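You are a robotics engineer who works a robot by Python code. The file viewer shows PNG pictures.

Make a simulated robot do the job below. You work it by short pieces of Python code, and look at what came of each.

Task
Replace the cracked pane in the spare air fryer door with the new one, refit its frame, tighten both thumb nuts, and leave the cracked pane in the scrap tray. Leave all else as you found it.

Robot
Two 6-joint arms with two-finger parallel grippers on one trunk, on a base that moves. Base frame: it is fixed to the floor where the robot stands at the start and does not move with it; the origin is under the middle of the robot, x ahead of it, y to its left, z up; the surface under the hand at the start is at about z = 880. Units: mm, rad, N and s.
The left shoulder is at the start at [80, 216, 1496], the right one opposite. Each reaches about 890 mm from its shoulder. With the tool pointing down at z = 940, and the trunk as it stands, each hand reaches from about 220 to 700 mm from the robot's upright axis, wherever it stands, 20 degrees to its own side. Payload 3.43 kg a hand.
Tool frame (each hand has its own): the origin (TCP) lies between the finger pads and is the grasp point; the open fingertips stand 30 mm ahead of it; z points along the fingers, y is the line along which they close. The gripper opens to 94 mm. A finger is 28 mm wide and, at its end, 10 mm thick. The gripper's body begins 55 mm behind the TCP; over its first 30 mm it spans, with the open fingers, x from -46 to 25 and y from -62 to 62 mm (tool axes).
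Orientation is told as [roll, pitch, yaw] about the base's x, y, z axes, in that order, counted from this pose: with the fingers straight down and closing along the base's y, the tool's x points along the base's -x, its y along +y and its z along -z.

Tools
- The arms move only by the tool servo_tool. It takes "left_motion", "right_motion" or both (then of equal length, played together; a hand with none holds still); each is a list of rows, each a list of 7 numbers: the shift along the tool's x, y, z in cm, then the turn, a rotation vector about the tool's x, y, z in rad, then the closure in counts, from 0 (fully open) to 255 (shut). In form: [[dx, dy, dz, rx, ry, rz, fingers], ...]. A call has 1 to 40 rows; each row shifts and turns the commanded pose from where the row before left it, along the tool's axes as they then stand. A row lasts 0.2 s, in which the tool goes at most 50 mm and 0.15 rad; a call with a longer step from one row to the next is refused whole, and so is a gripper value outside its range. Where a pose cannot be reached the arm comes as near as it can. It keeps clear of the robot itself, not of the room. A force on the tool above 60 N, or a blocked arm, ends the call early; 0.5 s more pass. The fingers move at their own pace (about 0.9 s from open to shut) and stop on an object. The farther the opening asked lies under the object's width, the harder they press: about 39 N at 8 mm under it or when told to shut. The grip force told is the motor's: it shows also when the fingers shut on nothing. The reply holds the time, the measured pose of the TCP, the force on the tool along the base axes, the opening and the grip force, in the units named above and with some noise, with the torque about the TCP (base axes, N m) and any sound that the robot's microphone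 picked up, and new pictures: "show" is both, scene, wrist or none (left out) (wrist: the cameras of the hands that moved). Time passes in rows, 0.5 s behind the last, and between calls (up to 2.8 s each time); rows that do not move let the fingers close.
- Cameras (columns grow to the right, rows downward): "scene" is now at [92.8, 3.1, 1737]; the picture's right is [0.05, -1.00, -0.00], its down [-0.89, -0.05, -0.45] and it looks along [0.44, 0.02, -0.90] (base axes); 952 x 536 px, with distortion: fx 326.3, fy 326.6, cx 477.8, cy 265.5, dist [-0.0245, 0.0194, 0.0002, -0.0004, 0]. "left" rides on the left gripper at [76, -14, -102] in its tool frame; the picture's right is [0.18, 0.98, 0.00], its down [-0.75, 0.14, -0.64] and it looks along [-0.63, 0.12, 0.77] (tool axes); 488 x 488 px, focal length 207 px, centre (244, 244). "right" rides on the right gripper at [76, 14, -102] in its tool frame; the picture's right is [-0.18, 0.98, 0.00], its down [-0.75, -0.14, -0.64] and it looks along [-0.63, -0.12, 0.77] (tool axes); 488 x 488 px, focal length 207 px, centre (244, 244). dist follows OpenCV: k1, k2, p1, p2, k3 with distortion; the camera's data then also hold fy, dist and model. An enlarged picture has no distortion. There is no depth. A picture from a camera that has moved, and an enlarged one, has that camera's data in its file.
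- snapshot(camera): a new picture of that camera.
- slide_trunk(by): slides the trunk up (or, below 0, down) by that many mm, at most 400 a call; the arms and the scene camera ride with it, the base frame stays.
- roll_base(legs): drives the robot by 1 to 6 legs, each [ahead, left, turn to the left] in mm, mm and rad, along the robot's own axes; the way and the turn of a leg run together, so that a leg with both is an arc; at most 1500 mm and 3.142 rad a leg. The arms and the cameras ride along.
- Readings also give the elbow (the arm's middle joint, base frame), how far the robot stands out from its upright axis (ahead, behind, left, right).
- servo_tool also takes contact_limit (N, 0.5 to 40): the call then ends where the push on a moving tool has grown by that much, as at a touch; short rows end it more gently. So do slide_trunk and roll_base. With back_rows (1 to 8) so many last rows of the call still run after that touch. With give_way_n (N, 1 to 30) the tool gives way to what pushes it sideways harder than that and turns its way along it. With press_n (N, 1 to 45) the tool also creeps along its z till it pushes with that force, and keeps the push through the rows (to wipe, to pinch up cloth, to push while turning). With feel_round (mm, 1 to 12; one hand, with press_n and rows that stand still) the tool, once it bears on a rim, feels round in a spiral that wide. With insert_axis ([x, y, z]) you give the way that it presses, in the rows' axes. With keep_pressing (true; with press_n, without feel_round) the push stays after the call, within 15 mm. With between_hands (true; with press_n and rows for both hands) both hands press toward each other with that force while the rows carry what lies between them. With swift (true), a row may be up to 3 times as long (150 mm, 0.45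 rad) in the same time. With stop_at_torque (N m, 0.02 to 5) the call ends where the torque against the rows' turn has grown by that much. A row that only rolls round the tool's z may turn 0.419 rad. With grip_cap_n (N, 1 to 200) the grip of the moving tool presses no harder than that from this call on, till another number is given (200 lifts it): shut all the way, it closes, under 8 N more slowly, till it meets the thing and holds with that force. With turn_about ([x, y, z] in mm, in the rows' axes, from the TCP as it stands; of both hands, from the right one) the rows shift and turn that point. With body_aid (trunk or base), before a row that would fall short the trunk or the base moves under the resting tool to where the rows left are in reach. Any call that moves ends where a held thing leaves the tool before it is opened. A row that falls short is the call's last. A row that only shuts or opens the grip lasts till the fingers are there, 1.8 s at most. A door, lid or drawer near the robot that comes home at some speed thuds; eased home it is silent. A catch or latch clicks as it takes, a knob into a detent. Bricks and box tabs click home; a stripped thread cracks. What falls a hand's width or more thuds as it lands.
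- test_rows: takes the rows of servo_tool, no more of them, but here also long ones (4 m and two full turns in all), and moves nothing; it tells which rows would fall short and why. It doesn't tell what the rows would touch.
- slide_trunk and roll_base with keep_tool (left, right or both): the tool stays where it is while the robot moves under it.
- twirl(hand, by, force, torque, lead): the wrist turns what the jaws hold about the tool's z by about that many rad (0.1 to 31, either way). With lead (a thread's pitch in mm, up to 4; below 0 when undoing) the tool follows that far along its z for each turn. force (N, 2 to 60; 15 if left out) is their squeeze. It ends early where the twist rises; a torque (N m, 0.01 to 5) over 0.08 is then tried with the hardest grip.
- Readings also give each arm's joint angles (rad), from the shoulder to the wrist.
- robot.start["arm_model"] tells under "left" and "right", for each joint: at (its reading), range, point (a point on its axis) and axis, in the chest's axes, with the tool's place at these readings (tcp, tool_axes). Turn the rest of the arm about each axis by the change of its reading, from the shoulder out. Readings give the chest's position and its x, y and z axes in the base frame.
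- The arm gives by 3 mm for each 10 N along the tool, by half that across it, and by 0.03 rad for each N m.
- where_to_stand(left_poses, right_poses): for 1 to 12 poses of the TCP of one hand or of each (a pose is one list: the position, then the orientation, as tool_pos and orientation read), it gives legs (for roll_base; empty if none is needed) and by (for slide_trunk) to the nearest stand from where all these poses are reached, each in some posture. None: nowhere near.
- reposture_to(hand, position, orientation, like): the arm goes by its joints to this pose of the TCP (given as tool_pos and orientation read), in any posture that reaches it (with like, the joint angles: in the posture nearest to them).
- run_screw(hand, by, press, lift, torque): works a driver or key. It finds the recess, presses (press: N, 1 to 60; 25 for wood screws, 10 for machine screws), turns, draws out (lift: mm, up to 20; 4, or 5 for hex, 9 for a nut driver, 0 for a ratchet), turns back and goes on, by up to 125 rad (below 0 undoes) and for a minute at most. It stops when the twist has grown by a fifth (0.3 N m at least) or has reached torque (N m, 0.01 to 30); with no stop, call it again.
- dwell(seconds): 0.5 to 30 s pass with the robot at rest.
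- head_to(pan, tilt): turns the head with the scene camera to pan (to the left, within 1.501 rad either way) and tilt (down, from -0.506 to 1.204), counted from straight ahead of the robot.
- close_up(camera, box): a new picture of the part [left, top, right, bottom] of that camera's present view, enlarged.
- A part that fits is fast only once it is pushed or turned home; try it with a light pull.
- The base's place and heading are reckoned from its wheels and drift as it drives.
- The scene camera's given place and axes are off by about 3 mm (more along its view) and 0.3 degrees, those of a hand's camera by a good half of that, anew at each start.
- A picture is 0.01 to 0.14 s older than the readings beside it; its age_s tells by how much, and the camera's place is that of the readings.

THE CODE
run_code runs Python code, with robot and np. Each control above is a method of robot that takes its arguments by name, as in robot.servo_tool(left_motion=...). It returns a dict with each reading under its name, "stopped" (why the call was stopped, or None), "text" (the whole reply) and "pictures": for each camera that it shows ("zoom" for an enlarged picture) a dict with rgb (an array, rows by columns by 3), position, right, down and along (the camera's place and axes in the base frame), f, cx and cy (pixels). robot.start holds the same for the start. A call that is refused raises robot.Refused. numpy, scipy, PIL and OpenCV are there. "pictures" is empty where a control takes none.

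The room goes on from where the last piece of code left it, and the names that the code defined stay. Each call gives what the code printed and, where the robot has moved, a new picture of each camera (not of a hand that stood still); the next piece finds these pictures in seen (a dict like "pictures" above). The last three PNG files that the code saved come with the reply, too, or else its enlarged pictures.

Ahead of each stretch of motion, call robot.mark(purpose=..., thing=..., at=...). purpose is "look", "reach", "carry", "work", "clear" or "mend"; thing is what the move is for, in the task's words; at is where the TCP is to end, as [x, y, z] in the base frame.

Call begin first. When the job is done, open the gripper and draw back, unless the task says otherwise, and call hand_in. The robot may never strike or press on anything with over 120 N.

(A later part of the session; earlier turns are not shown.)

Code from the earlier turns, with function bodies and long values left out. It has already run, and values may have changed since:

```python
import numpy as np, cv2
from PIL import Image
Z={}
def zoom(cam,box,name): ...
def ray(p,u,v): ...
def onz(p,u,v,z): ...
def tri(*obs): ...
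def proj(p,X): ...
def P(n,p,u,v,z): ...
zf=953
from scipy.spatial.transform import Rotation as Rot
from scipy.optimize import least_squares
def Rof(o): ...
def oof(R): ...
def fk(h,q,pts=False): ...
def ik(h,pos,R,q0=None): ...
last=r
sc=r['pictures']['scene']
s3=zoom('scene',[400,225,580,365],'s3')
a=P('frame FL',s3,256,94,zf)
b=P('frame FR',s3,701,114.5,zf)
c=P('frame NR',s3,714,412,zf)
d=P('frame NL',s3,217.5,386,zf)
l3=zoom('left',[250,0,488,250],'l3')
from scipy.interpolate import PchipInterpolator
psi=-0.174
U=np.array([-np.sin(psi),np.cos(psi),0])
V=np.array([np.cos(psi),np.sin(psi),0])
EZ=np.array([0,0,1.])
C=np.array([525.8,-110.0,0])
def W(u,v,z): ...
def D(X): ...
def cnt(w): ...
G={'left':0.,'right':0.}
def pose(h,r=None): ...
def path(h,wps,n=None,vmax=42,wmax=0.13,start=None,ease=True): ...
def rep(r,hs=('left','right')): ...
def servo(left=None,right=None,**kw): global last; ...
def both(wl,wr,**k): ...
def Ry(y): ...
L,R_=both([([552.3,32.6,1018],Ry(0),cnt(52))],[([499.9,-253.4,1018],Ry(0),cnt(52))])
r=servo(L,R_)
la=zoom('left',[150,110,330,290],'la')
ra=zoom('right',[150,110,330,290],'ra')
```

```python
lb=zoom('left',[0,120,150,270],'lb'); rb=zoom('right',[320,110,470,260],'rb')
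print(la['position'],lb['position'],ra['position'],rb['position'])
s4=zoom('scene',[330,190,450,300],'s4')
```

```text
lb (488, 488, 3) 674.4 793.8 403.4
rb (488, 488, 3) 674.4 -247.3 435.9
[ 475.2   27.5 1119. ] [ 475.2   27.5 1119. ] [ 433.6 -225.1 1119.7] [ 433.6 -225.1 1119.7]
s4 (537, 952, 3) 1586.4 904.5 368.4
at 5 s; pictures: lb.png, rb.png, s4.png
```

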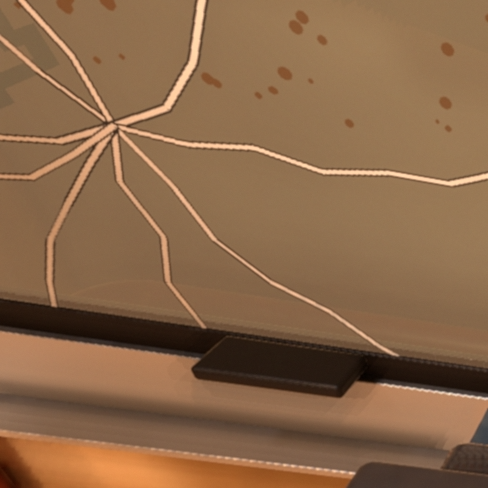

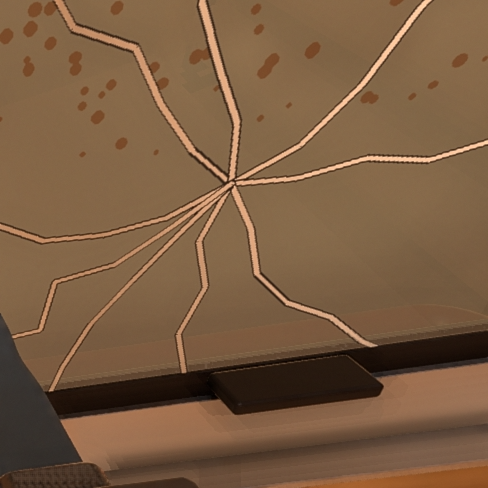

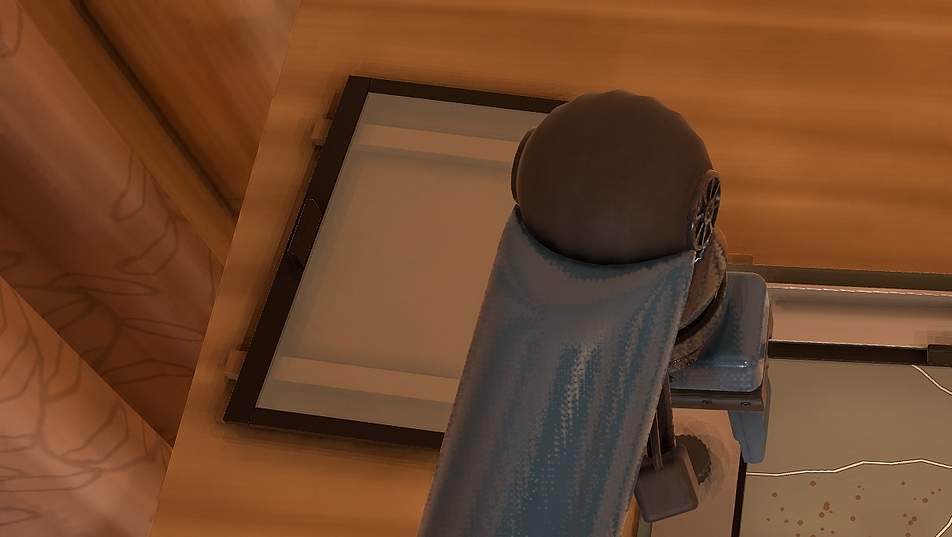

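```python
def T(n,*o):
    X,e=tri(*o); print(n,X,'door',D(X),e); return X
T('star',(lb,111,125),(rb,233,183))
T('star+scene',(lb,111,125),(rb,233,183),(s3,511.5,232.5))
T('kink',(lb,168,106),(rb,302,145))
T('spot',(lb,285,73),(rb,460,61))
T('tab top R',(lb,193,368),(rb,236,404))
T('tab top L',(lb,341,388),(rb,383,385))
T('tab bot R',(lb,225,337),(rb,212,373))
T('tab bot L',(lb,367,358),(rb,346,355))
for z in (964,966,968,970):
    print(z,D(onz(la,276,229,z)),D(onz(ra,269,209.5,z)),D(onz(s3,256,222,z)),D(onz(s3,691,246,z)))
T('Lnut',(la,276,229),(s3,256,222)); T('Rnut',(ra,269,209.5),(s3,691,246))
T('frame FL',(la,253,442),(s3,256,94));T('frame FR',(ra,277,429),(s3,701,114.5))
T('in FL',(la,163,379),(s3,311,131));T('in FR',(ra,371,368),(s3,643,147))
la2=zoom('left',[220,160,284,224],'la2'); ra2=zoom('right',[217,152,281,216],'ra2')
```

```text
star [ 529.6 -134.8  951.2] door [-23.8   8.  951.2] [0.14, 0.14]
star+scene [ 529.9 -136.4  951.4] door [-25.3   8.6 951.4] [1.35, 1.42, 2.37]
kink [ 525.6 -119.6  950.4] door [ -9.5   1.5 950.4] [0.46, 0.46]
spot [518.2 -88.8 950. ] door [ 19.6 -11.2 950. ] [0.49, 0.49]
tab top R [ 589.7 -137.8  966.9] door [-16.3  67.7 966.9] [0.58, 0.58]
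tab top L [ 596.9 -100.1  966.6] door [ 22.1  68.3 966.6] [0.44, 0.44]
tab bot R [ 588.7 -137.4  952.9] door [-16.1  66.7 952.9] [0.6, 0.6]
tab bot L [ 597.1 -100.   951.3] door [ 22.2  68.5 951.3] [0.61, 0.61]
964 [147.9   0.4 964. ] [-138.5   -1.1  964. ] [145.6   3.2 964. ] [-146.8    1.   964. ]
966 [147.6  -0.5 966. ] [-138.4   -2.   966. ] [145.2   2.3 966. ] [-146.3    0.2  966. ]
968 [147.3  -1.5 968. ] [-138.3   -2.9  968. ] [144.9   1.5 968. ] [-145.9   -0.7  968. ]
970 [147.1  -2.4 970. ] [-138.2   -3.8  970. ] [144.5   0.6 970. ] [-145.5   -1.5  970. ]
Lnut [580.1  38.4 906.6] door [155.6  27.7 906.6] [0.18, 0.18]
Rnut [ 480.1 -239.8 1015.5] door [-135.8  -22.5 1015.5] [1.58, 1.58]
frame FL [661.8  29.  949.2] door [160.5 109.9 949.2] [0.9, 0.9]
frame FR [ 606.1 -283.9  947.9] door [-157.4  109.2  947.9] [4.09, 4.09]
in FL [630.4  -8.3 942.7] door [118.3  85.4 942.7] [0.46, 0.46]
in FR [ 578.6 -235.5  958.5] door [-114.5   73.7  958.5] [3.71, 3.71]
la2 (488, 488, 3) 1580.6 183.0 640.5
ra2 (488, 488, 3) 1580.6 205.9 701.5
at 5 s; pictures: la2.png, ra2.png
```

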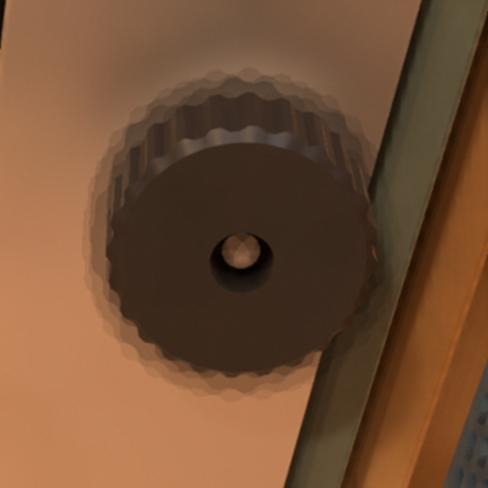

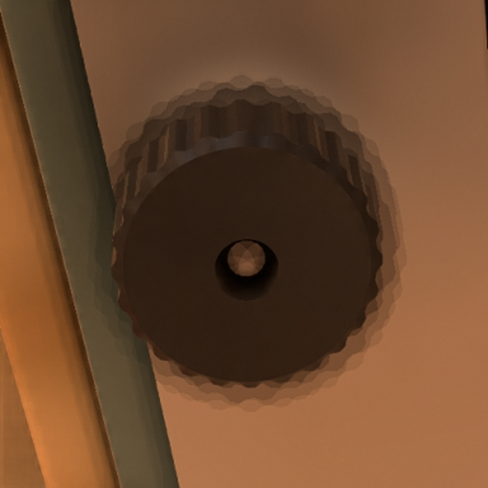

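```python
np.set_printoptions(precision=2,suppress=True)
CAMT={'left':np.array([76,-14,-102.]),'right':np.array([76,14,-102.])}
def incam_tool(h,p,r=None):
    pos,R=pose(h,r); q=dict(p); q['position']=R.T@(p['position']-pos)
    for k in('right','down','along'): q[k]=R.T@p[k]
    return q
for h,p in(('left',la),('right',ra)):
    q=incam_tool(h,p); print(h,q['position'],q['right']*100,q['down']*100,q['along']*100)
lt=zoom('left',[170,170,320,320],'lt'); rt=zoom('right',[175,170,325,320],'rt')
for n in('lt','rt'):
    im=cv2.resize(Z[n]['rgb'],None,fx=2,fy=2,interpolation=cv2.INTER_CUBIC)
    im=np.clip((im/255.)**0.7*255,0,255).astype(np.uint8)
    Image.fromarray(im).save(n+'.png')
```

```text
left [  76.58  -16.07 -102.99] [18.38 98.3   0.17] [-75.35  14.2  -64.2 ] [-63.13  11.66  76.68]
right [  73.55   14.89 -100.03] [-18.36  98.3   -0.07] [-75.24 -14.1  -64.33] [-63.24 -11.76  76.56]
lt (488, 488, 3) 674.4 240.7 240.7
rt (488, 488, 3) 674.4 224.5 240.7
at 5 s; pictures: lt.png, rt.png
```

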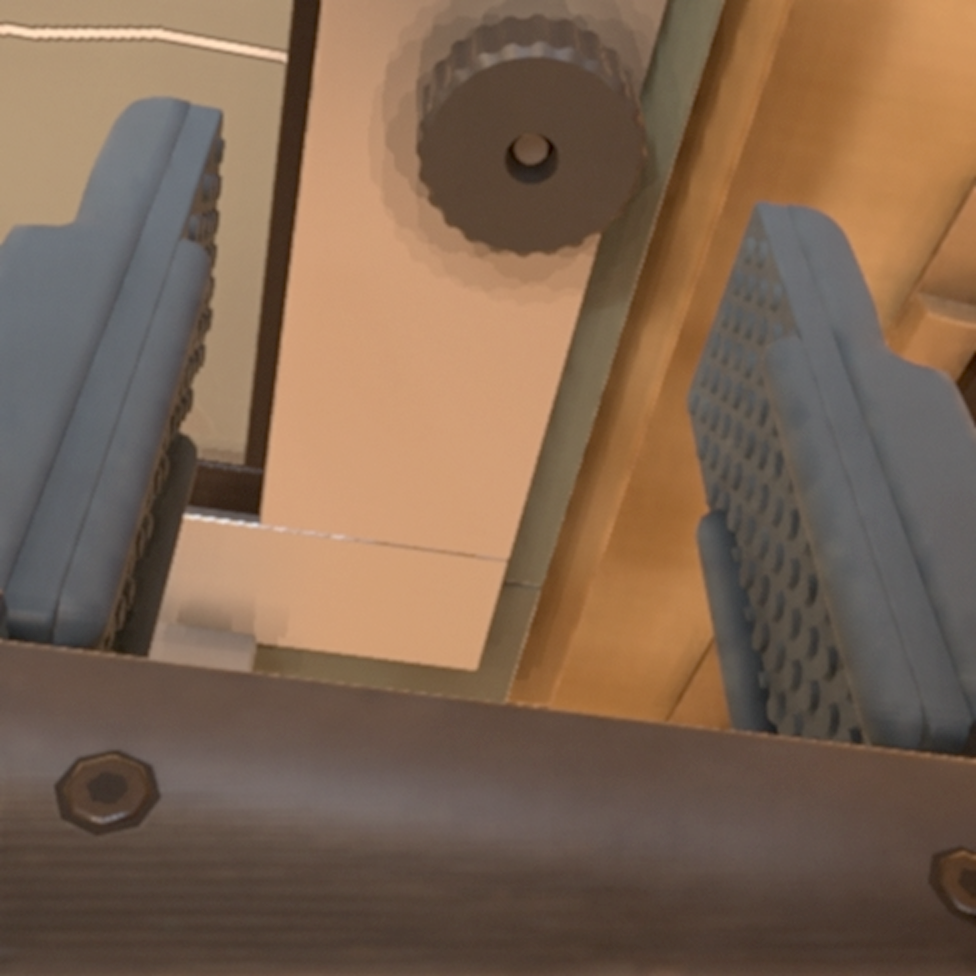

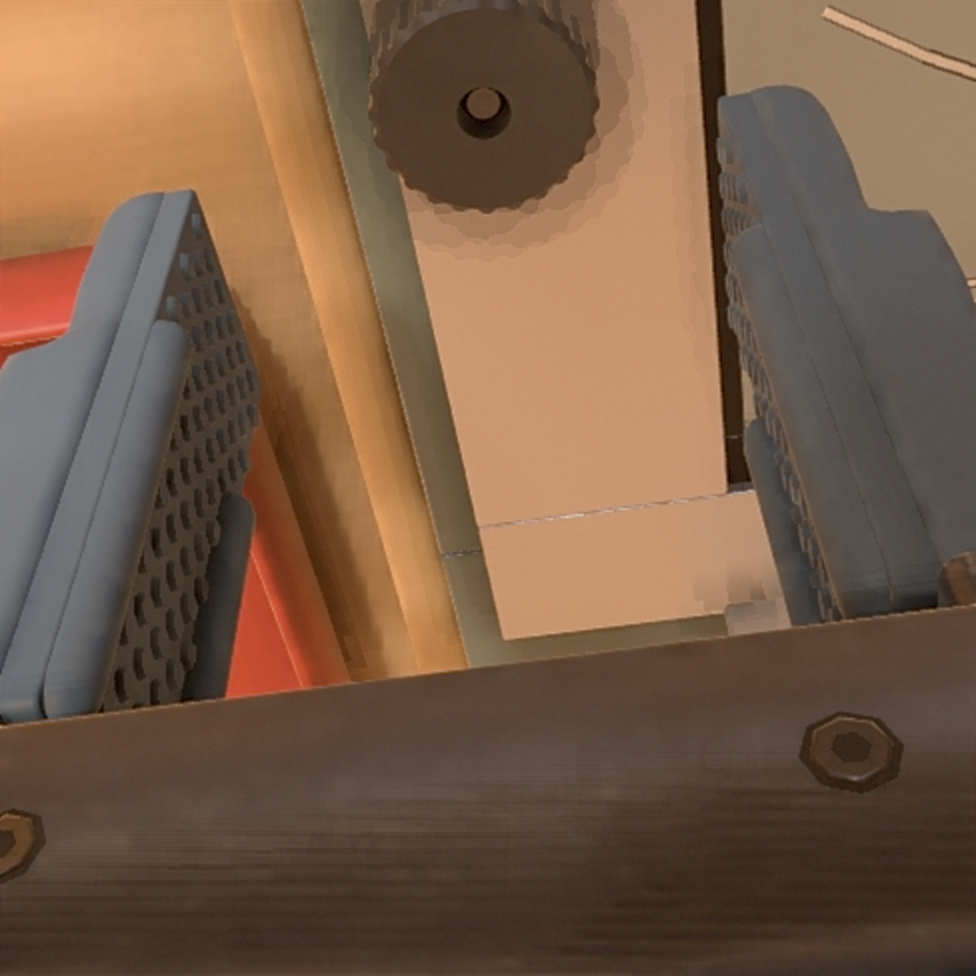

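```python
AX={'left':dict(right=np.array([18.38,98.3,0.17])/100,down=np.array([-75.35,14.2,-64.2])/100,along=np.array([-63.13,11.66,76.68])/100),
    'right':dict(right=np.array([-18.36,98.3,-0.07])/100,down=np.array([-75.24,-14.1,-64.33])/100,along=np.array([-63.24,-11.76,76.56])/100)}
obs={'left':(lt,[((1,-1),(222,110)),((1,1),(756,205)),((-1,1),(689,402))]),'right':(rt,[((1,-1),(194,190)),((1,1),(720,96)),((-1,-1),(260,385))])}
for h,(p,o) in obs.items():
  for w in (28,29):
    def f(x):
        q=dict(p);q.update(AX[h]);q['position']=x[:3]
        return np.concatenate([proj(q,[s[0]*x[3],s[1]*w,30])-(np.array(uv)-0.5)/2 for s,uv in o])
    s=least_squares(f,np.r_[CAMT[h],12]); print(h,w,s.x,s.fun)
for h in('left','right'):
    for nm,r0,p in(('start',robot.start,robot.start['pictures'][h]),):
        print(h,incam_tool(h,p,r0)['position'])
    # fk
    q=last[h+'_joint angles']; pp,RR=fk(h,q); Rc=np.array(last['chest axes']).T
    print('fk',Rc@pp+last['chest position'],last[h+'_tool_pos'],last['chest position'],last['robot x, y, heading'])
    print(seen[h]['position'],seen[h].keys())
```

```text
left 28 [ 75.28 -12.87 -97.49  13.12] [-0.11  0.66  0.75 -0.47 -0.7  -0.25]
left 29 [  77.97  -13.33 -102.04   13.58] [-0.11  0.66  0.75 -0.47 -0.7  -0.25]
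right 28 [  75.8    11.48 -100.7    13.15] [-0.29 -0.65  0.12  0.68  0.18 -0.06]
right 29 [  78.51   11.89 -105.37   13.62] [-0.29 -0.65  0.12  0.68  0.18 -0.06]
left [  77.    -15.5  -103.42]
fk [ 551.76   31.83 1016.52] [553.1, 30.9, 1015.8] [117.5, -28.9, 1495.5] [122.7, -29.6, -0.173]
[ 475.2   27.5 1119. ] dict_keys(['position', 'right', 'down', 'along', 'f', 'cx', 'cy', 'age_s', 'rgb'])
right [  75.     13.9  -101.17]
fk [ 502.74 -252.17 1018.55] [502.6, -252.6, 1019.1] [117.5, -28.9, 1495.5] [122.7, -29.6, -0.173]
[ 433.6 -225.1 1119.7] dict_keys(['position', 'right', 'down', 'along', 'f', 'cx', 'cy', 'age_s', 'rgb'])
at 5 s; pictures: none, as the robot has not moved
```

```python
OFF={'left':np.array([-0.2,2.6,3.2]),'right':np.array([2.3,-2.4,-2.2])}
TRUE={'left':np.array([76.6,-13.1,-99.8]),'right':np.array([77.1,11.7,-103.0])}
def toolR(h,p):
    A=np.c_[p['right'],p['down'],p['along']]; B=np.c_[AX[h]['right'],AX[h]['down'],AX[h]['along']]
    u,s,vt=np.linalg.svd(A@B.T); return u@vt
def cor(h,p):
    q=dict(p); q['position']=p['position']+toolR(h,p)@OFF[h]; return q
def tcp_from(h,p): 
    R=toolR(h,p); return cor(h,p)['position']-R@TRUE[h],R
Lb,Rb,La,Ra,La2,Ra2=cor('left',lb),cor('right',rb),cor('left',la),cor('right',ra),cor('left',la2),cor('right',ra2)
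T('star',(Lb,111,125),(Rb,233,183))
T('kink',(Lb,168,106),(Rb,302,145))
T('spot',(Lb,285,73),(Rb,460,61))
T('tab top R',(Lb,193,368),(Rb,236,404))
T('tab top L',(Lb,341,388),(Rb,383,385))
T('tab bot R',(Lb,225,337),(Rb,212,373))
T('tab bot L',(Lb,367,358),(Rb,346,355))
print('scene star',D(onz(s3,511.5,232.5,947)))
for z in (946,948,950,952):
    print(z,'frameF',D(onz(La,253,442,z)),D(onz(Ra,277,429,z)),'scene',D(onz(s3,256,94,z)),D(onz(s3,701,114.5,z)))
for z in (960,962,964,966,968):
    a,b=D(onz(La2,241.5,262,z)),D(onz(Ra2,246.5,269,z))
    print(z,a,b,'scene',D(onz(s3,256,222,z)),D(onz(s3,691,246,z)))
print('nut dia',np.linalg.norm(onz(La2,107,255,963)-onz(La2,378,255,963)),np.linalg.norm(onz(Ra2,111,262,963)-onz(Ra2,383,262,963)),'hole',np.linalg.norm(onz(La2,210,262,963)-onz(La2,273,262,963)),'stud',np.linalg.norm(onz(La2,222,250,960)-onz(La2,260,250,960)))
for h,p in(('left',la),('right',ra)): print(h,D(tcp_from(h,p)[0]),oof(tcp_from(h,p)[1])*1000)
```

```text
star [ 530.58 -133.3   946.95] door [-22.12   8.74 946.95] [0.17, 0.17]
kink [ 526.42 -117.67  946.4 ] door [ -7.44   1.94 946.4 ] [0.39, 0.39]
spot [518.57 -86.22 946.67] door [ 22.17 -11.24 946.67] [0.23, 0.23]
tab top R [ 591.81 -136.63  963.15] door [-14.8   69.62 963.15] [0.3, 0.3]
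tab top L [598.61 -98.05 963.44] door [ 24.37  69.64 963.44] [0.45, 0.45]
tab bot R [ 590.82 -136.26  948.89] door [-14.61  68.58 948.89] [0.14, 0.14]
tab bot L [598.82 -98.06 947.95] door [ 24.4   69.85 947.95] [0.15, 0.15]
scene star [-27.58  11.78 947.  ]
946 frameF [164.01 110.21 946.  ] [-156.33  109.29  946.  ] scene [160.16 111.61 946.  ] [-161.93  111.53  946.  ]
948 frameF [163.61 108.05 948.  ] [-156.05  107.22  948.  ] scene [159.79 110.5  948.  ] [-161.49  110.43  948.  ]
950 frameF [163.2  105.88 950.  ] [-155.77  105.14  950.  ] scene [159.42 109.39 950.  ] [-161.05  109.32  950.  ]
952 frameF [162.79 103.72 952.  ] [-155.49  103.07  952.  ] scene [159.04 108.29 952.  ] [-160.61  108.22  952.  ]
960 [150.48   0.95 960.  ] [-141.24   -0.58  960.  ] scene [146.24   4.9  960.  ] [-147.58    2.69  960.  ]
962 [150.21  -0.01 962.  ] [-141.12   -1.48  962.  ] scene [145.9    4.05 962.  ] [-147.17    1.84  962.  ]
964 [149.94  -0.96 964.  ] [-141.     -2.37  964.  ] scene [145.55   3.19 964.  ] [-146.76    1.    964.  ]
966 [149.67  -1.92 966.  ] [-140.89   -3.27  966.  ] scene [145.21   2.34 966.  ] [-146.34    0.15  966.  ]
968 [149.39  -2.87 968.  ] [-140.77   -4.17  968.  ] scene [144.86   1.49 968.  ] [-145.93   -0.69  968.  ]
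nut dia 28.3475447432291 28.85461966632017 hole 6.610238920709199 stud 4.044069653383682
left [ 143.13    2.71 1015.79] [   5.99    4.02 -172.01]
right [-143.68    3.08 1018.32] [  -1.04    8.   -175.99]
at 5 s; pictures: none, as the robot has not moved
```

```python
NUT={'left':W(150.1,-0.5,0),'right':W(-141.0,-1.9,0)}
C=(NUT['left']+NUT['right'])/2; psi=-0.176
U=np.array([-np.sin(psi),np.cos(psi),0]); V=np.array([np.cos(psi),np.sin(psi),0])
print(C,NUT)
L,R_=both([(NUT['left']+1000*EZ,Ry(0),140),(NUT['left']+984*EZ,Ry(0),140)],[(NUT['right']+1000*EZ,Ry(0),140),(NUT['right']+984*EZ,Ry(0),140)],vmax=12)
robot.mark(purpose='reach',thing='thumb nuts',at=[float(x) for x in NUT['left']+984*EZ])
r=servo(L,R_,contact_limit=8)
la=zoom('left',[190,170,300,280],'la'); ra=zoom('right',[190,170,300,280],'ra')
```

```text
[ 525.41 -105.31    0.  ] {'left': array([551.29,  37.92,   0.  ]), 'right': array([ 499.52, -248.54,    0.  ])}
t 6.6 stopped: None
  left pos [550.8, 38.2, 985.6] door [145.74  -0.13 985.6 ] ori [-0.004, -0.004, -0.173] F [0.0, -0.3, 0.7] M [-0.01, 0.02, 0.01] open 42.7 grip 0.0
  right pos [500.2, -248.0, 981.3] door [-144.9     0.17  981.3 ] ori [-0.001, -0.009, -0.174] F [-0.8, 0.8, 2.9] M [0.08, 0.0, -0.03] open 42.2 grip 0.6
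  > left joints allow a turn about the tool's z of: [3.142, -2.793]
  > right joints allow a turn about the tool's z of: [2.793, -3.142]
la (488, 488, 3) 919.6 239.6 328.3
ra (488, 488, 3) 919.6 239.6 328.3
at 7 s; pictures: scene, right, left, la.png, ra.png
```

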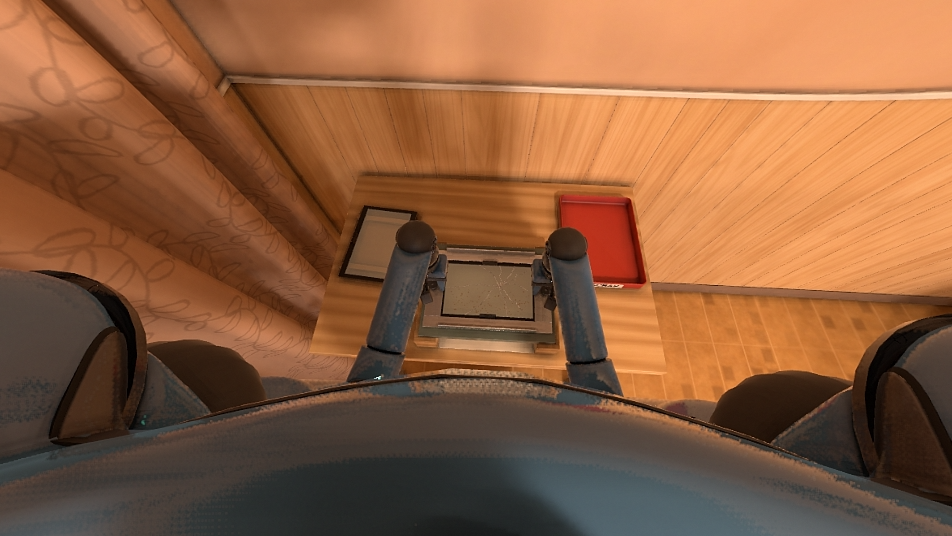

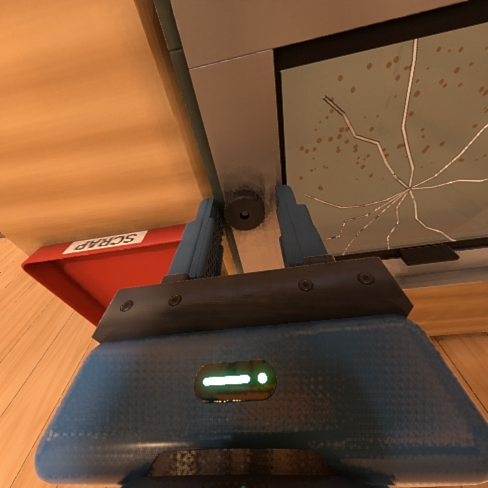

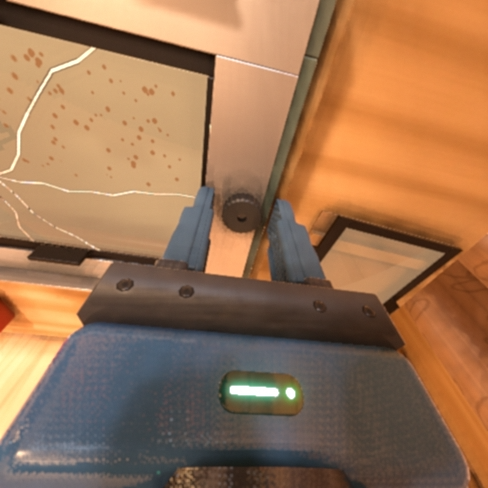

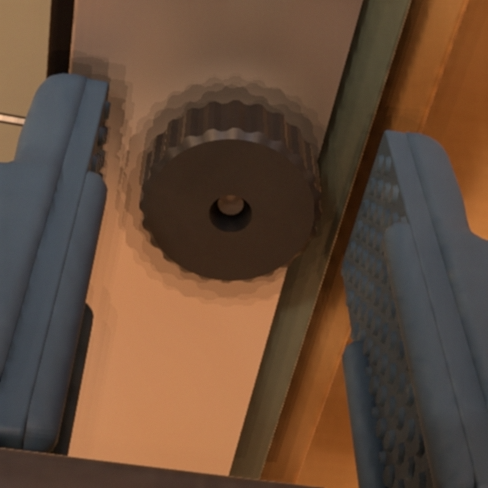

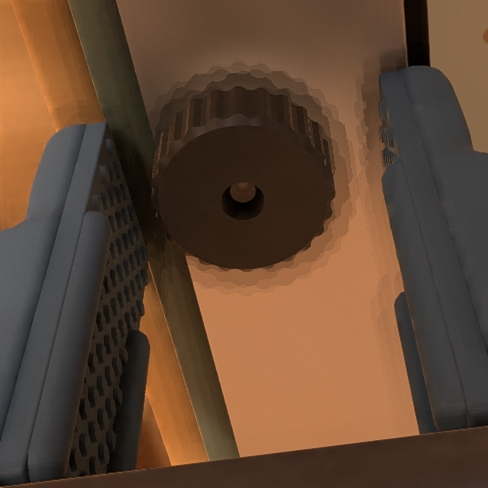

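```python
def toolcam(h,p):
    q=dict(p); q.update(AX[h]); q['position']=TRUE[h]; return q
for h,p,uv,e in(('left',la,(230.5,214),((141,207),(321,210))),('right',ra,(242,202),((152,197),(335,193)))):
    q=toolcam(h,p)
    for z in(14,16,18,20,22,24):
        print(h,z,onz(q,*uv,z),np.linalg.norm(onz(q,*e[0],z+1)-onz(q,*e[1],z+1)))
    t,R=tcp_from(h,p); print(D(t),oof(R)*1000, incam_tool(h,p)['position'])
    q=last[h+'_joint angles']; pp,RR=fk(h,q); Rc=np.array(last['chest axes']).T
    print('fk',D(Rc@pp+last['chest position']),oof(Rc@RR)*1000)
print(last['text'])
```

```text
left 14 [ 4.08 -1.11 14.  ] 26.425921471516972
left 16 [ 2.81 -0.9  16.  ] 26.886303378686257
left 18 [ 1.53 -0.68 18.  ] 27.346685285855546
left 20 [ 0.26 -0.47 20.  ] 27.80706719302483
left 22 [-1.01 -0.26 22.  ] 28.267449100194117
left 24 [-2.29 -0.05 24.  ] 28.727831007363402
[145.96  -1.29 984.53] [  -2.63   -4.81 -172.7 ] [  78.04  -15.64 -101.85]
fk [146.9   -2.11 985.4 ] [  -4.06   -4.56 -172.23]
right 14 [ 4.55 -1.41 14.  ] 27.348092621436713
right 16 [ 3.31 -1.63 16.  ] 27.81161961502039
right 18 [ 2.07 -1.86 18.  ] 28.275146608604064
right 20 [ 0.83 -2.08 20.  ] 28.738673602187735
right 22 [-0.41 -2.3  22.  ] 29.20220059577141
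right 24 [-1.65 -2.53 24.  ] 29.665727589355086
[-144.12   -0.39  983.72] [  -0.27   -8.17 -175.82] [  75.23   14.94 -103.3 ]
fk [-145.02   -0.38  983.89] [  -0.3    -9.52 -175.87]
clock: 6.6
left_tool_pos: [550.8, 38.2, 985.6]
left_orientation: [-0.004, -0.004, -0.173]
left_contact_force: [0.0, -0.3, 0.7]
left_moment: [-0.01, 0.02, 0.01]
left_opening: 42.7
left_grip_force: 0.0
left_joint angles: [-0.216, -0.03, 0.0, 1.899, 0.003, -1.864, 0.218]
left_elbow: [261.3, 157.8, 1133.6]
right_tool_pos: [500.2, -248.0, 981.3]
right_orientation: [-0.001, -0.009, -0.174]
right_contact_force: [-0.8, 0.8, 2.9]
right_moment: [0.08, 0.0, -0.03]
right_opening: 42.2
right_grip_force: 0.6
right_joint angles: [-0.195, -0.035, 0.0, 1.899, -0.002, -1.855, 0.197]
right_elbow: [183.8, -256.4, 1131.7]
left joints allow a turn about the tool's z of: [3.142, -2.793]
right joints allow a turn about the tool's z of: [2.793, -3.142]
trunk travel left (down, up): [-827.0, 13.0]
robot x, y, heading: [122.7, -29.6, -0.173]
stands out: [460.0, 391.0, 350.0, 349.0]
chest position: [117.5, -28.7, 1495.6]
chest axes: [[0.985, -0.1725, 0.0001], [0.1725, 0.985, -0.0002], [0.0, 0.0002, 1.0]]
head pan, tilt: [0.051, 1.11]
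at 7 s; pictures: none, as the robot has not moved
```

```python
def est(h,r=None):
    r=r or last
    pp,RR=fk(h,r[h+'_joint angles']); Rc=np.array(r['chest axes']).T
    u,s,vt=np.linalg.svd(Rc); Rc=u@vt
    p=0.5*(Rc@pp+r['chest position'])+0.5*np.array(r[h+'_tool_pos'])
    u,s,vt=np.linalg.svd(Rc@RR+Rof(r[h+'_orientation']))
    return p,u@vt
pose=est
robot.mark(purpose='work',thing='left thumb nut',at=[float(x) for x in NUT['left']+985*EZ])
r=servo([[0.05,-0.05,0.0,-0.003,0.003,0,155]],[[0.15,-0.18,-0.15,0,0.007,0,155]])
r=robot.twirl(hand='left',by=-31,force=20,torque=1.0,lead=-1.0); last=r
rep(r,['left'])
la=zoom('left',[190,170,300,280],'la')
```

```text
t 7.7 stopped: None
  left pos [550.4, 37.7, 985.2] door [145.18  -0.43 985.2 ] ori [-0.004, 0.002, -0.179] F [-0.3, 0.3, 0.2] M [0.0, 0.02, 0.01] open 52.3 grip 0.1
  right pos [497.5, -250.6, 984.6] door [-147.93   -2.04  984.6 ] ori [0.002, -0.001, -0.177] F [0.1, -0.8, 0.3] M [0.0, 0.0, 0.0] open 37.2 grip 0.1
  > left joints allow a turn about the tool's z of: [3.142, -2.793]
  > right joints allow a turn about the tool's z of: [2.793, -3.142]
t 81.1 stopped: None
  left pos [547.7, 38.2, 986.5] door [145.2   -3.18 986.5 ] ori [-0.003, 0.008, 2.255] F [0.1, 0.3, 0.4] M [-0.02, -0.02, -0.01] open 42.0 grip 0.1
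  > left_mean force: [-0.08, 0.11, 0.26]
  > right_mean force: [0.03, -0.04, -0.19]
  > fingers rolled: -18.151
  > strokes: 7
la (488, 488, 3) 919.6 239.6 328.3
at 81 s; pictures: scene, right, left, la.png
```

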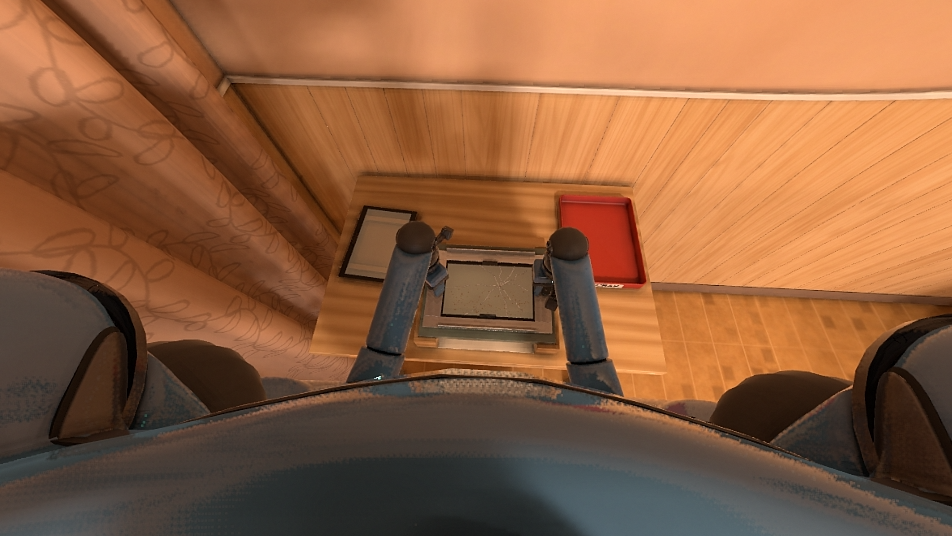

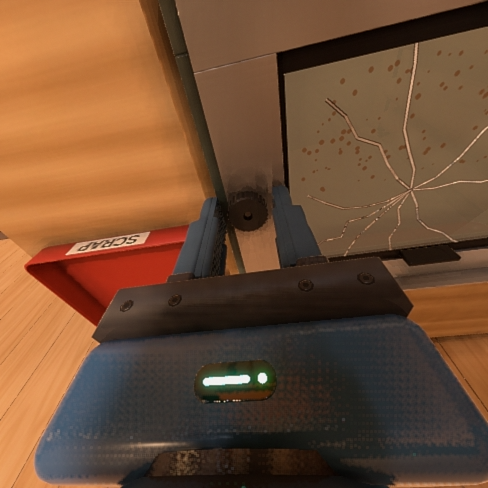

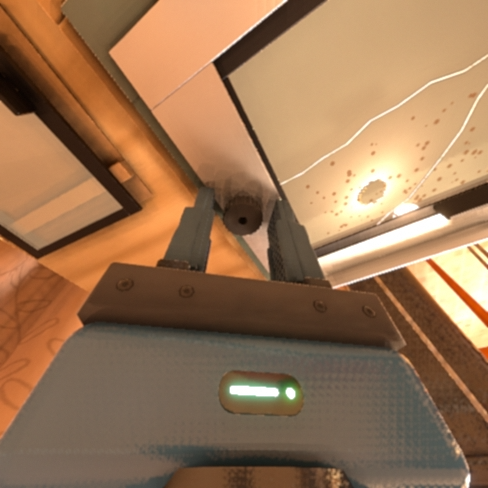

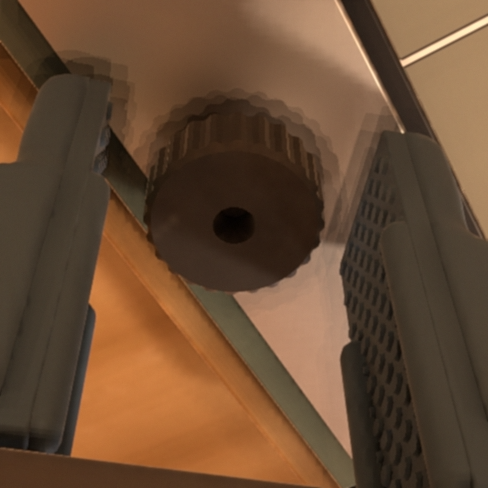

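```python
print(last['text']); print([k for k in last.keys()])
q=toolcam('left',la)
for z in(14,16,18,20,22):
    print(z,onz(q,233,225,z),np.linalg.norm(onz(q,145,218,z+1)-onz(q,325,221,z+1)))
t,R=tcp_from('left',la); print(D(t),oof(R), D(est('left')[0]))
for z in(964,966,968,970): print(z,D(onz(cor('left',la),233,225,z)))
p=zoom('left',[210,182,274,246],'la2')
im=np.clip((p['rgb']/255.)**0.5*255,0,255).astype(np.uint8); Image.fromarray(im).save('la2.png')
s5=zoom('scene',[400,250,480,320],'s5')
```

```text
clock: 81.1
left_tool_pos: [547.7, 38.2, 986.5]
left_orientation: [-0.003, 0.008, 2.255]
left_contact_force: [0.1, 0.3, 0.4]
left_mean force: [-0.08, 0.11, 0.26]
left_moment: [-0.02, -0.02, -0.01]
left_opening: 42.0
left_grip_force: 0.1
left_joint angles: [-0.222, -0.035, 0.0, 1.911, 0.0, -1.869, 2.651]
left_elbow: [258.9, 158.1, 1133.6]
right_tool_pos: [497.9, -250.5, 984.4]
right_orientation: [0.002, -0.001, -0.177]
right_contact_force: [0.2, 0.3, 0.4]
right_mean force: [0.03, -0.04, -0.19]
right_moment: [0.0, 0.01, 0.04]
right_opening: 37.2
right_grip_force: 0.0
right_joint angles: [-0.19, -0.037, 0.0, 1.904, 0.002, -1.864, 0.194]
right_elbow: [184.1, -255.3, 1129.7]
trunk travel left (down, up): [-827.0, 13.0]
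robot x, y, heading: [122.7, -29.6, -0.173]
stands out: [505.0, 391.0, 350.0, 349.0]
chest position: [117.9, -29.0, 1495.5]
chest axes: [[0.985, -0.1725, -0.0002], [0.1725, 0.985, 0.0], [0.0002, 0.0, 1.0]]
head pan, tilt: [0.051, 1.11]
fingers rolled: -18.151
strokes: 7
['stopped', 'text', 'clock', 'left_tool_pos', 'left_orientation', 'left_contact_force', 'left_mean force', 'left_moment', 'left_opening', 'left_grip_force', 'left_joint angles', 'left_elbow', 'right_tool_pos', 'right_orientation', 'right_contact_force', 'right_mean force', 'right_moment', 'right_opening', 'right_grip_force', 'right_joint angles', 'right_elbow', 'trunk travel left (down, up)', 'robot x, y, heading', 'stands out', 'chest position', 'chest axes', 'head pan, tilt', 'fingers rolled', 'strokes', 'pictures']
14 [ 2.27 -0.4  14.  ] 26.66778126404605
16 [ 0.96 -0.18 16.  ] 27.132376756451034
18 [-0.35  0.04 18.  ] 27.596972248856016
20 [-1.65  0.27 20.  ] 28.061567741261
22 [-2.96  0.49 22.  ] 28.526163233665983
[143.54  -3.78 986.14] [-0.    0.01  2.26] [145.48  -3.57 986.89]
964 [145.05  -6.28 964.  ]
966 [144.38  -5.16 966.  ]
968 [143.71  -4.04 968.  ]
970 [143.04  -2.92 970.  ]
la2 (488, 488, 3) 1580.6 259.2 472.8
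s5 (537, 952, 3) 2501.6 766.1 118.7
at 81 s; pictures: la2.png, s5.png
```

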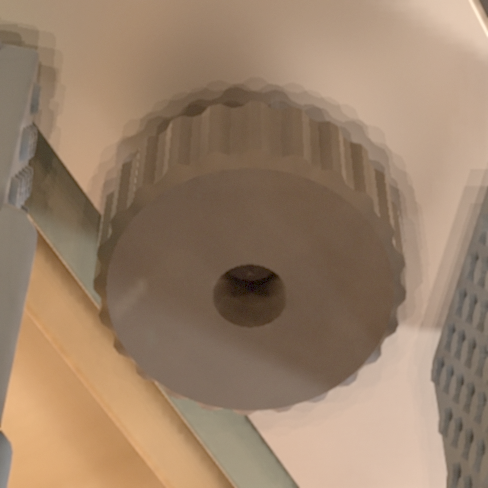

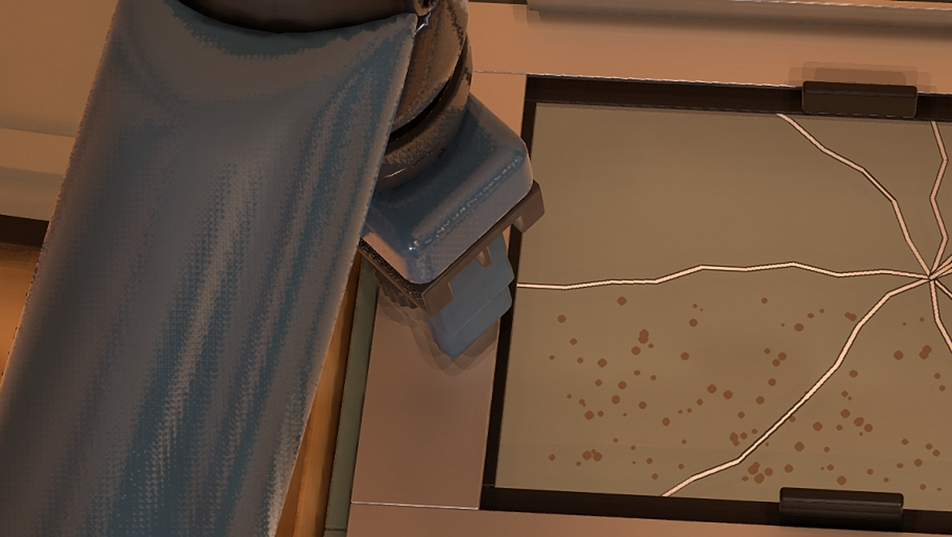

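```python
r=robot.twirl(hand='left',by=-31,force=20,torque=1.0,lead=-1.0); last=r
rep(r,['left'])
def bright(p,name,g=0.55):
    Image.fromarray(np.clip((p['rgb']/255.)**g*255,0,255).astype(np.uint8)).save(name+'.png')
la=zoom('left',[190,170,300,280],'la'); bright(la,'la')
```

```text
t 122.8 stopped: it has come off its thread and is still held
  left pos [548.2, 37.8, 993.5] door [144.89  -2.62 993.5 ] ori [-0.003, 0.002, 2.263] F [-0.1, -1.1, 0.4] M [-0.03, 0.02, 0.01] open 26.7 grip 19.2
  > fingers rolled: -9.425
  > strokes: 4
  > stopped: it has come off its thread and is still held
la (488, 488, 3) 919.6 239.6 328.3
at 123 s; pictures: scene, left, la.png
```

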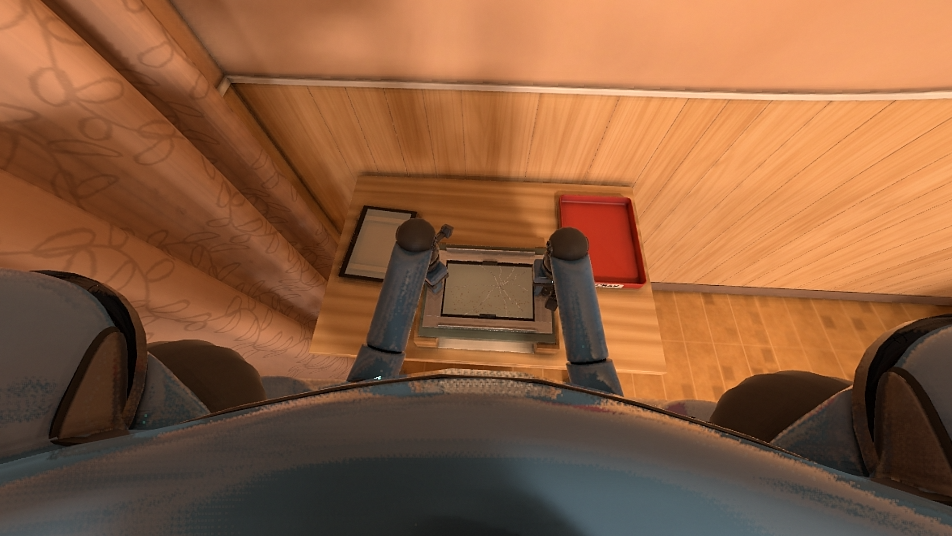

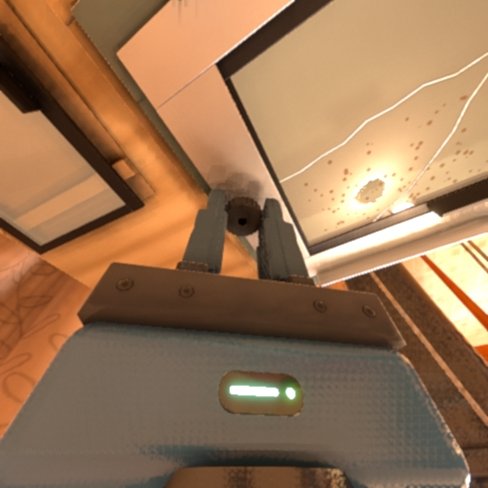

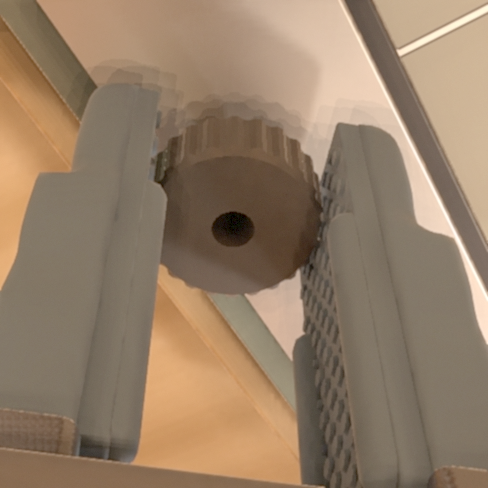

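```python
OFFP={'left':est('left')}; LAoff=la; print(D(OFFP['left'][0]),D(tcp_from('left',la)[0]))
robot.mark(purpose='work',thing='right thumb nut',at=[float(x) for x in est('right')[0]])
r=robot.twirl(hand='right',by=-31,force=20,torque=1.0,lead=-1.0); last=r
rep(r,['right'])
ra=zoom('right',[190,170,300,280],'ra'); bright(ra,'ra')
```

```text
[145.29  -2.35 994.  ] [142.62  -2.57 992.84]
t 195.0 stopped: None
  right pos [496.6, -248.3, 986.0] door [-145.82   -3.32  986.  ] ori [0.014, -0.006, 2.615] F [1.3, 0.1, -0.3] M [-0.03, -0.03, 0.02] open 41.8 grip 0.1
  > left_mean force: [0.0, -0.03, -0.04]
  > right_mean force: [0.35, -0.03, 0.55]
  > fingers rolled: -18.5
  > strokes: 7
ra (488, 488, 3) 919.6 239.6 328.3
at 195 s; pictures: scene, right, ra.png
```

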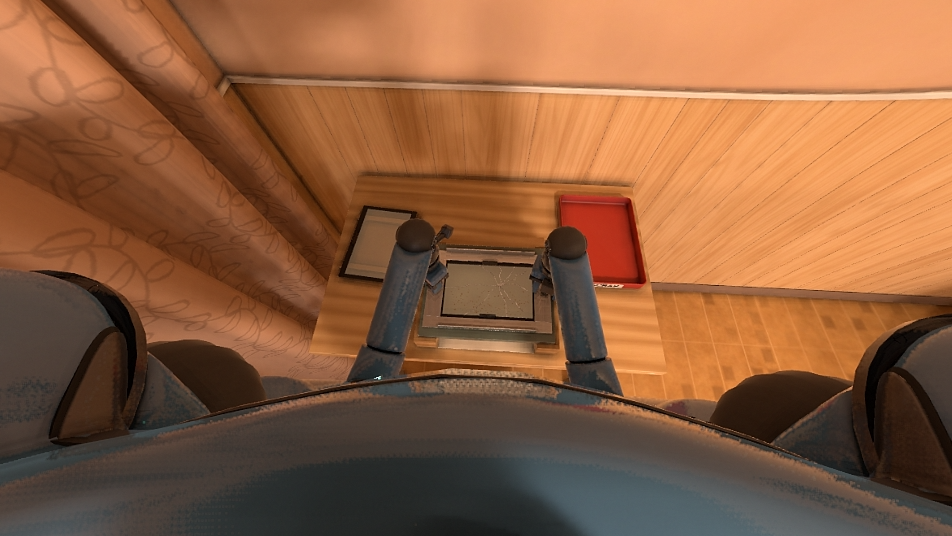

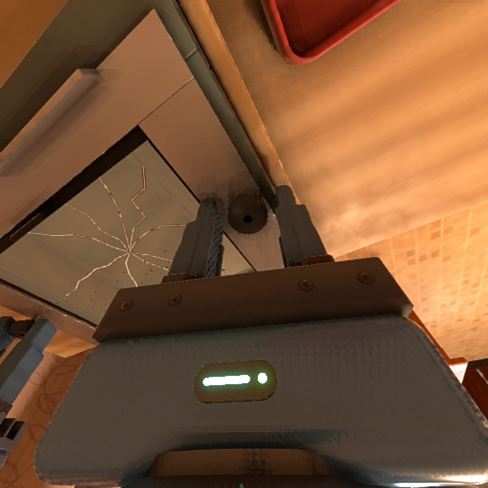

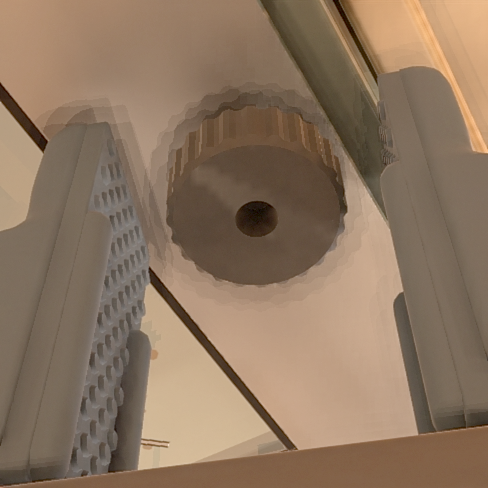

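```python
r=robot.twirl(hand='right',by=-31,force=20,torque=1.0,lead=-1.0); last=r
rep(r)
ra=zoom('right',[190,170,300,280],'ra'); bright(ra,'ra')
```

```text
t 237.4 stopped: it has come off its thread and is still held
  left pos [548.8, 37.6, 993.3] door [144.8   -1.99 993.3 ] ori [-0.003, 0.002, 2.263] F [-0.3, 1.0, -0.9] M [0.02, -0.03, -0.02] open 26.8 grip 37.3
  right pos [496.6, -248.0, 992.7] door [-145.53   -3.38  992.7 ] ori [0.019, -0.009, 2.616] F [0.6, 0.2, -0.2] M [0.0, 0.02, -0.02] open 26.8 grip 19.2
  > fingers rolled: -9.425
  > strokes: 4
  > stopped: it has come off its thread and is still held
ra (488, 488, 3) 919.6 239.6 328.3
at 237 s; pictures: scene, right, ra.png
```

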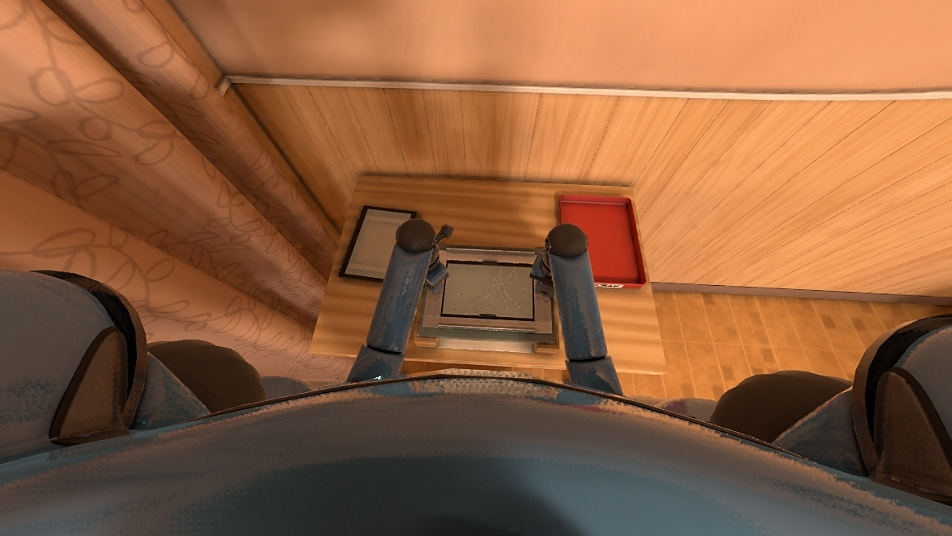

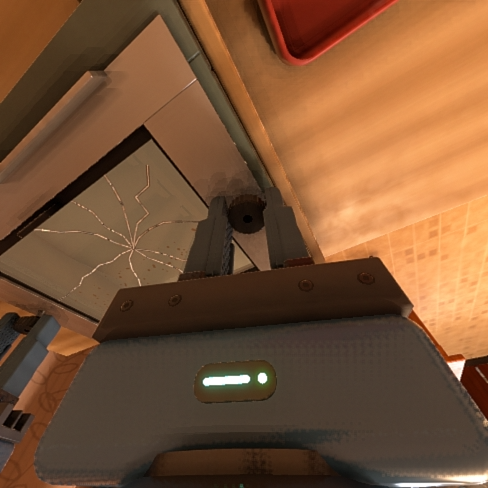

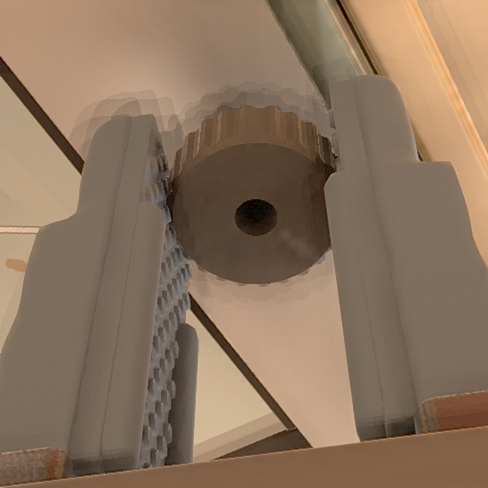

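```python
OFFP['right']=est('right'); RAoff=ra; print(D(OFFP['right'][0]),D(tcp_from('right',ra)[0]))
G['left']=G['right']=255
pl,Rl=est('left'); pr,Rr=est('right')
def lerpR(A,B,t): return Rot.from_rotvec(t*Rot.from_matrix(B@A.T).as_rotvec()).as_matrix()@A
Rt=Ry(np.pi/2)
wl=[(pl+16*EZ,Rl,255),(W(195,-32,1013),lerpR(Rl,Rt,.35),255),(W(260,-80,978),lerpR(Rl,Rt,.85),255),(W(265,-85,920),Rt,255)]
wr=[(pr+16*EZ,Rr,255),(W(-195,-32,1013),lerpR(Rr,Rt,.35),255),(W(-260,-80,978),lerpR(Rr,Rt,.85),255),(W(-265,-85,920),Rt,255)]
L,R_=both(wl,wr,vmax=30)
print(len(L),robot.test_rows(left_motion=L,right_motion=R_)['text'])
robot.mark(purpose='carry',thing='thumb nuts',at=[float(x) for x in W(265,-85,910)])
r=servo(L,R_)
dn=[[0,0,0.3,0,0,0,255]]*3+[[0,0,0.15,0,0,0,255]]*6
r=servo(dn,dn,contact_limit=3)
```

```text
[-145.35   -3.41  993.04] [-145.7    -0.25  992.5 ]
16 every row is in reach
t 241.1 stopped: None
  left pos [487.8, 170.4, 920.8] door [264.87 -85.3  920.8 ] ori [-0.004, -0.001, 1.392] F [0.2, -0.2, 0.1] M [0.0, 0.03, -0.03] open 26.8 grip 37.7
  right pos [394.6, -352.9, 919.1] door [-266.67  -85.43  919.1 ] ori [0.002, 0.0, 1.396] F [0.2, 0.8, -0.7] M [0.02, -0.02, 0.01] open 26.6 grip 38.2
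  > left joints allow a turn about the tool's z of: [4.363, -1.571]
  > right joints allow a turn about the tool's z of: [4.712, -1.222]
t 242.6 stopped: stopped in row 5 (right hand): the force on the tool changed by as much as was asked; the commanded pose now lies on the row's line, as far along as the tool got
  left pos [487.9, 168.8, 911.6] door [263.31 -84.92 911.6 ] ori [-0.003, -0.001, 1.392] F [-0.6, 0.1, -0.3] M [0.01, -0.01, -0.03] open 26.8 grip 37.6
  right pos [395.6, -353.2, 910.3] door [-266.79  -84.4   910.3 ] ori [0.003, 0.0, 1.398] F [-1.4, -0.3, 0.7] M [0.01, 0.02, -0.01] open 26.6 grip 38.1
  > left joints allow a turn about the tool's z of: [4.363, -1.571]
  > right joints allow a turn about the tool's z of: [4.712, -1.222]
  > stopped in row 5 (right hand): the force on the tool changed by as much as was asked; the commanded pose now lies on the row's line, as far along as the tool got
at 243 s; pictures: scene, right, left
```

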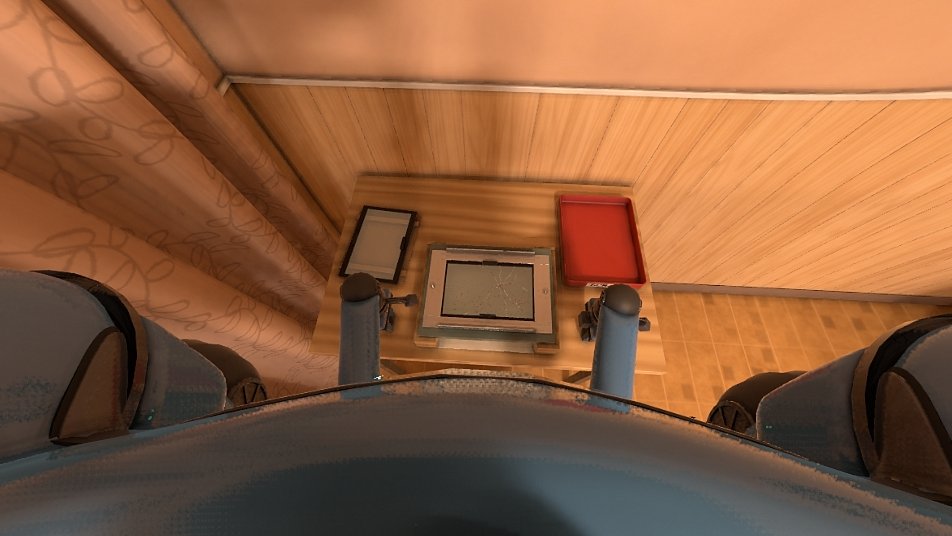

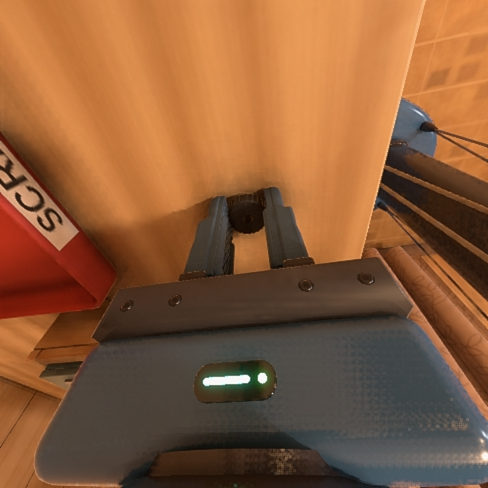

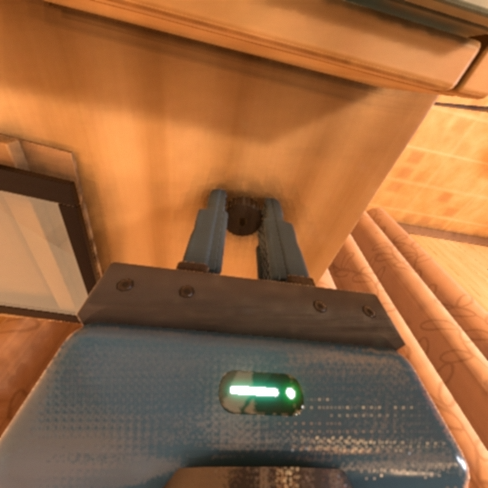

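```python
DOWN={h:est(h) for h in('left','right')}; print({h:D(DOWN[h][0]) for h in DOWN})
s6=zoom('scene',[410,240,570,330],'s6')
s7=zoom('scene',[300,165,480,295],'s7')
s8=zoom('scene',[520,165,680,295],'s8')
```

```text
{'left': array([264.29, -85.62, 911.63]), 'right': array([-266.05,  -84.52,  910.97])}
s6 (537, 952, 3) 1937.5 403.0 152.2
s7 (537, 952, 3) 1339.8 838.6 415.0
s8 (537, 952, 3) 1338.2 -28.9 415.1
at 243 s; pictures: s6.png, s7.png, s8.png
```

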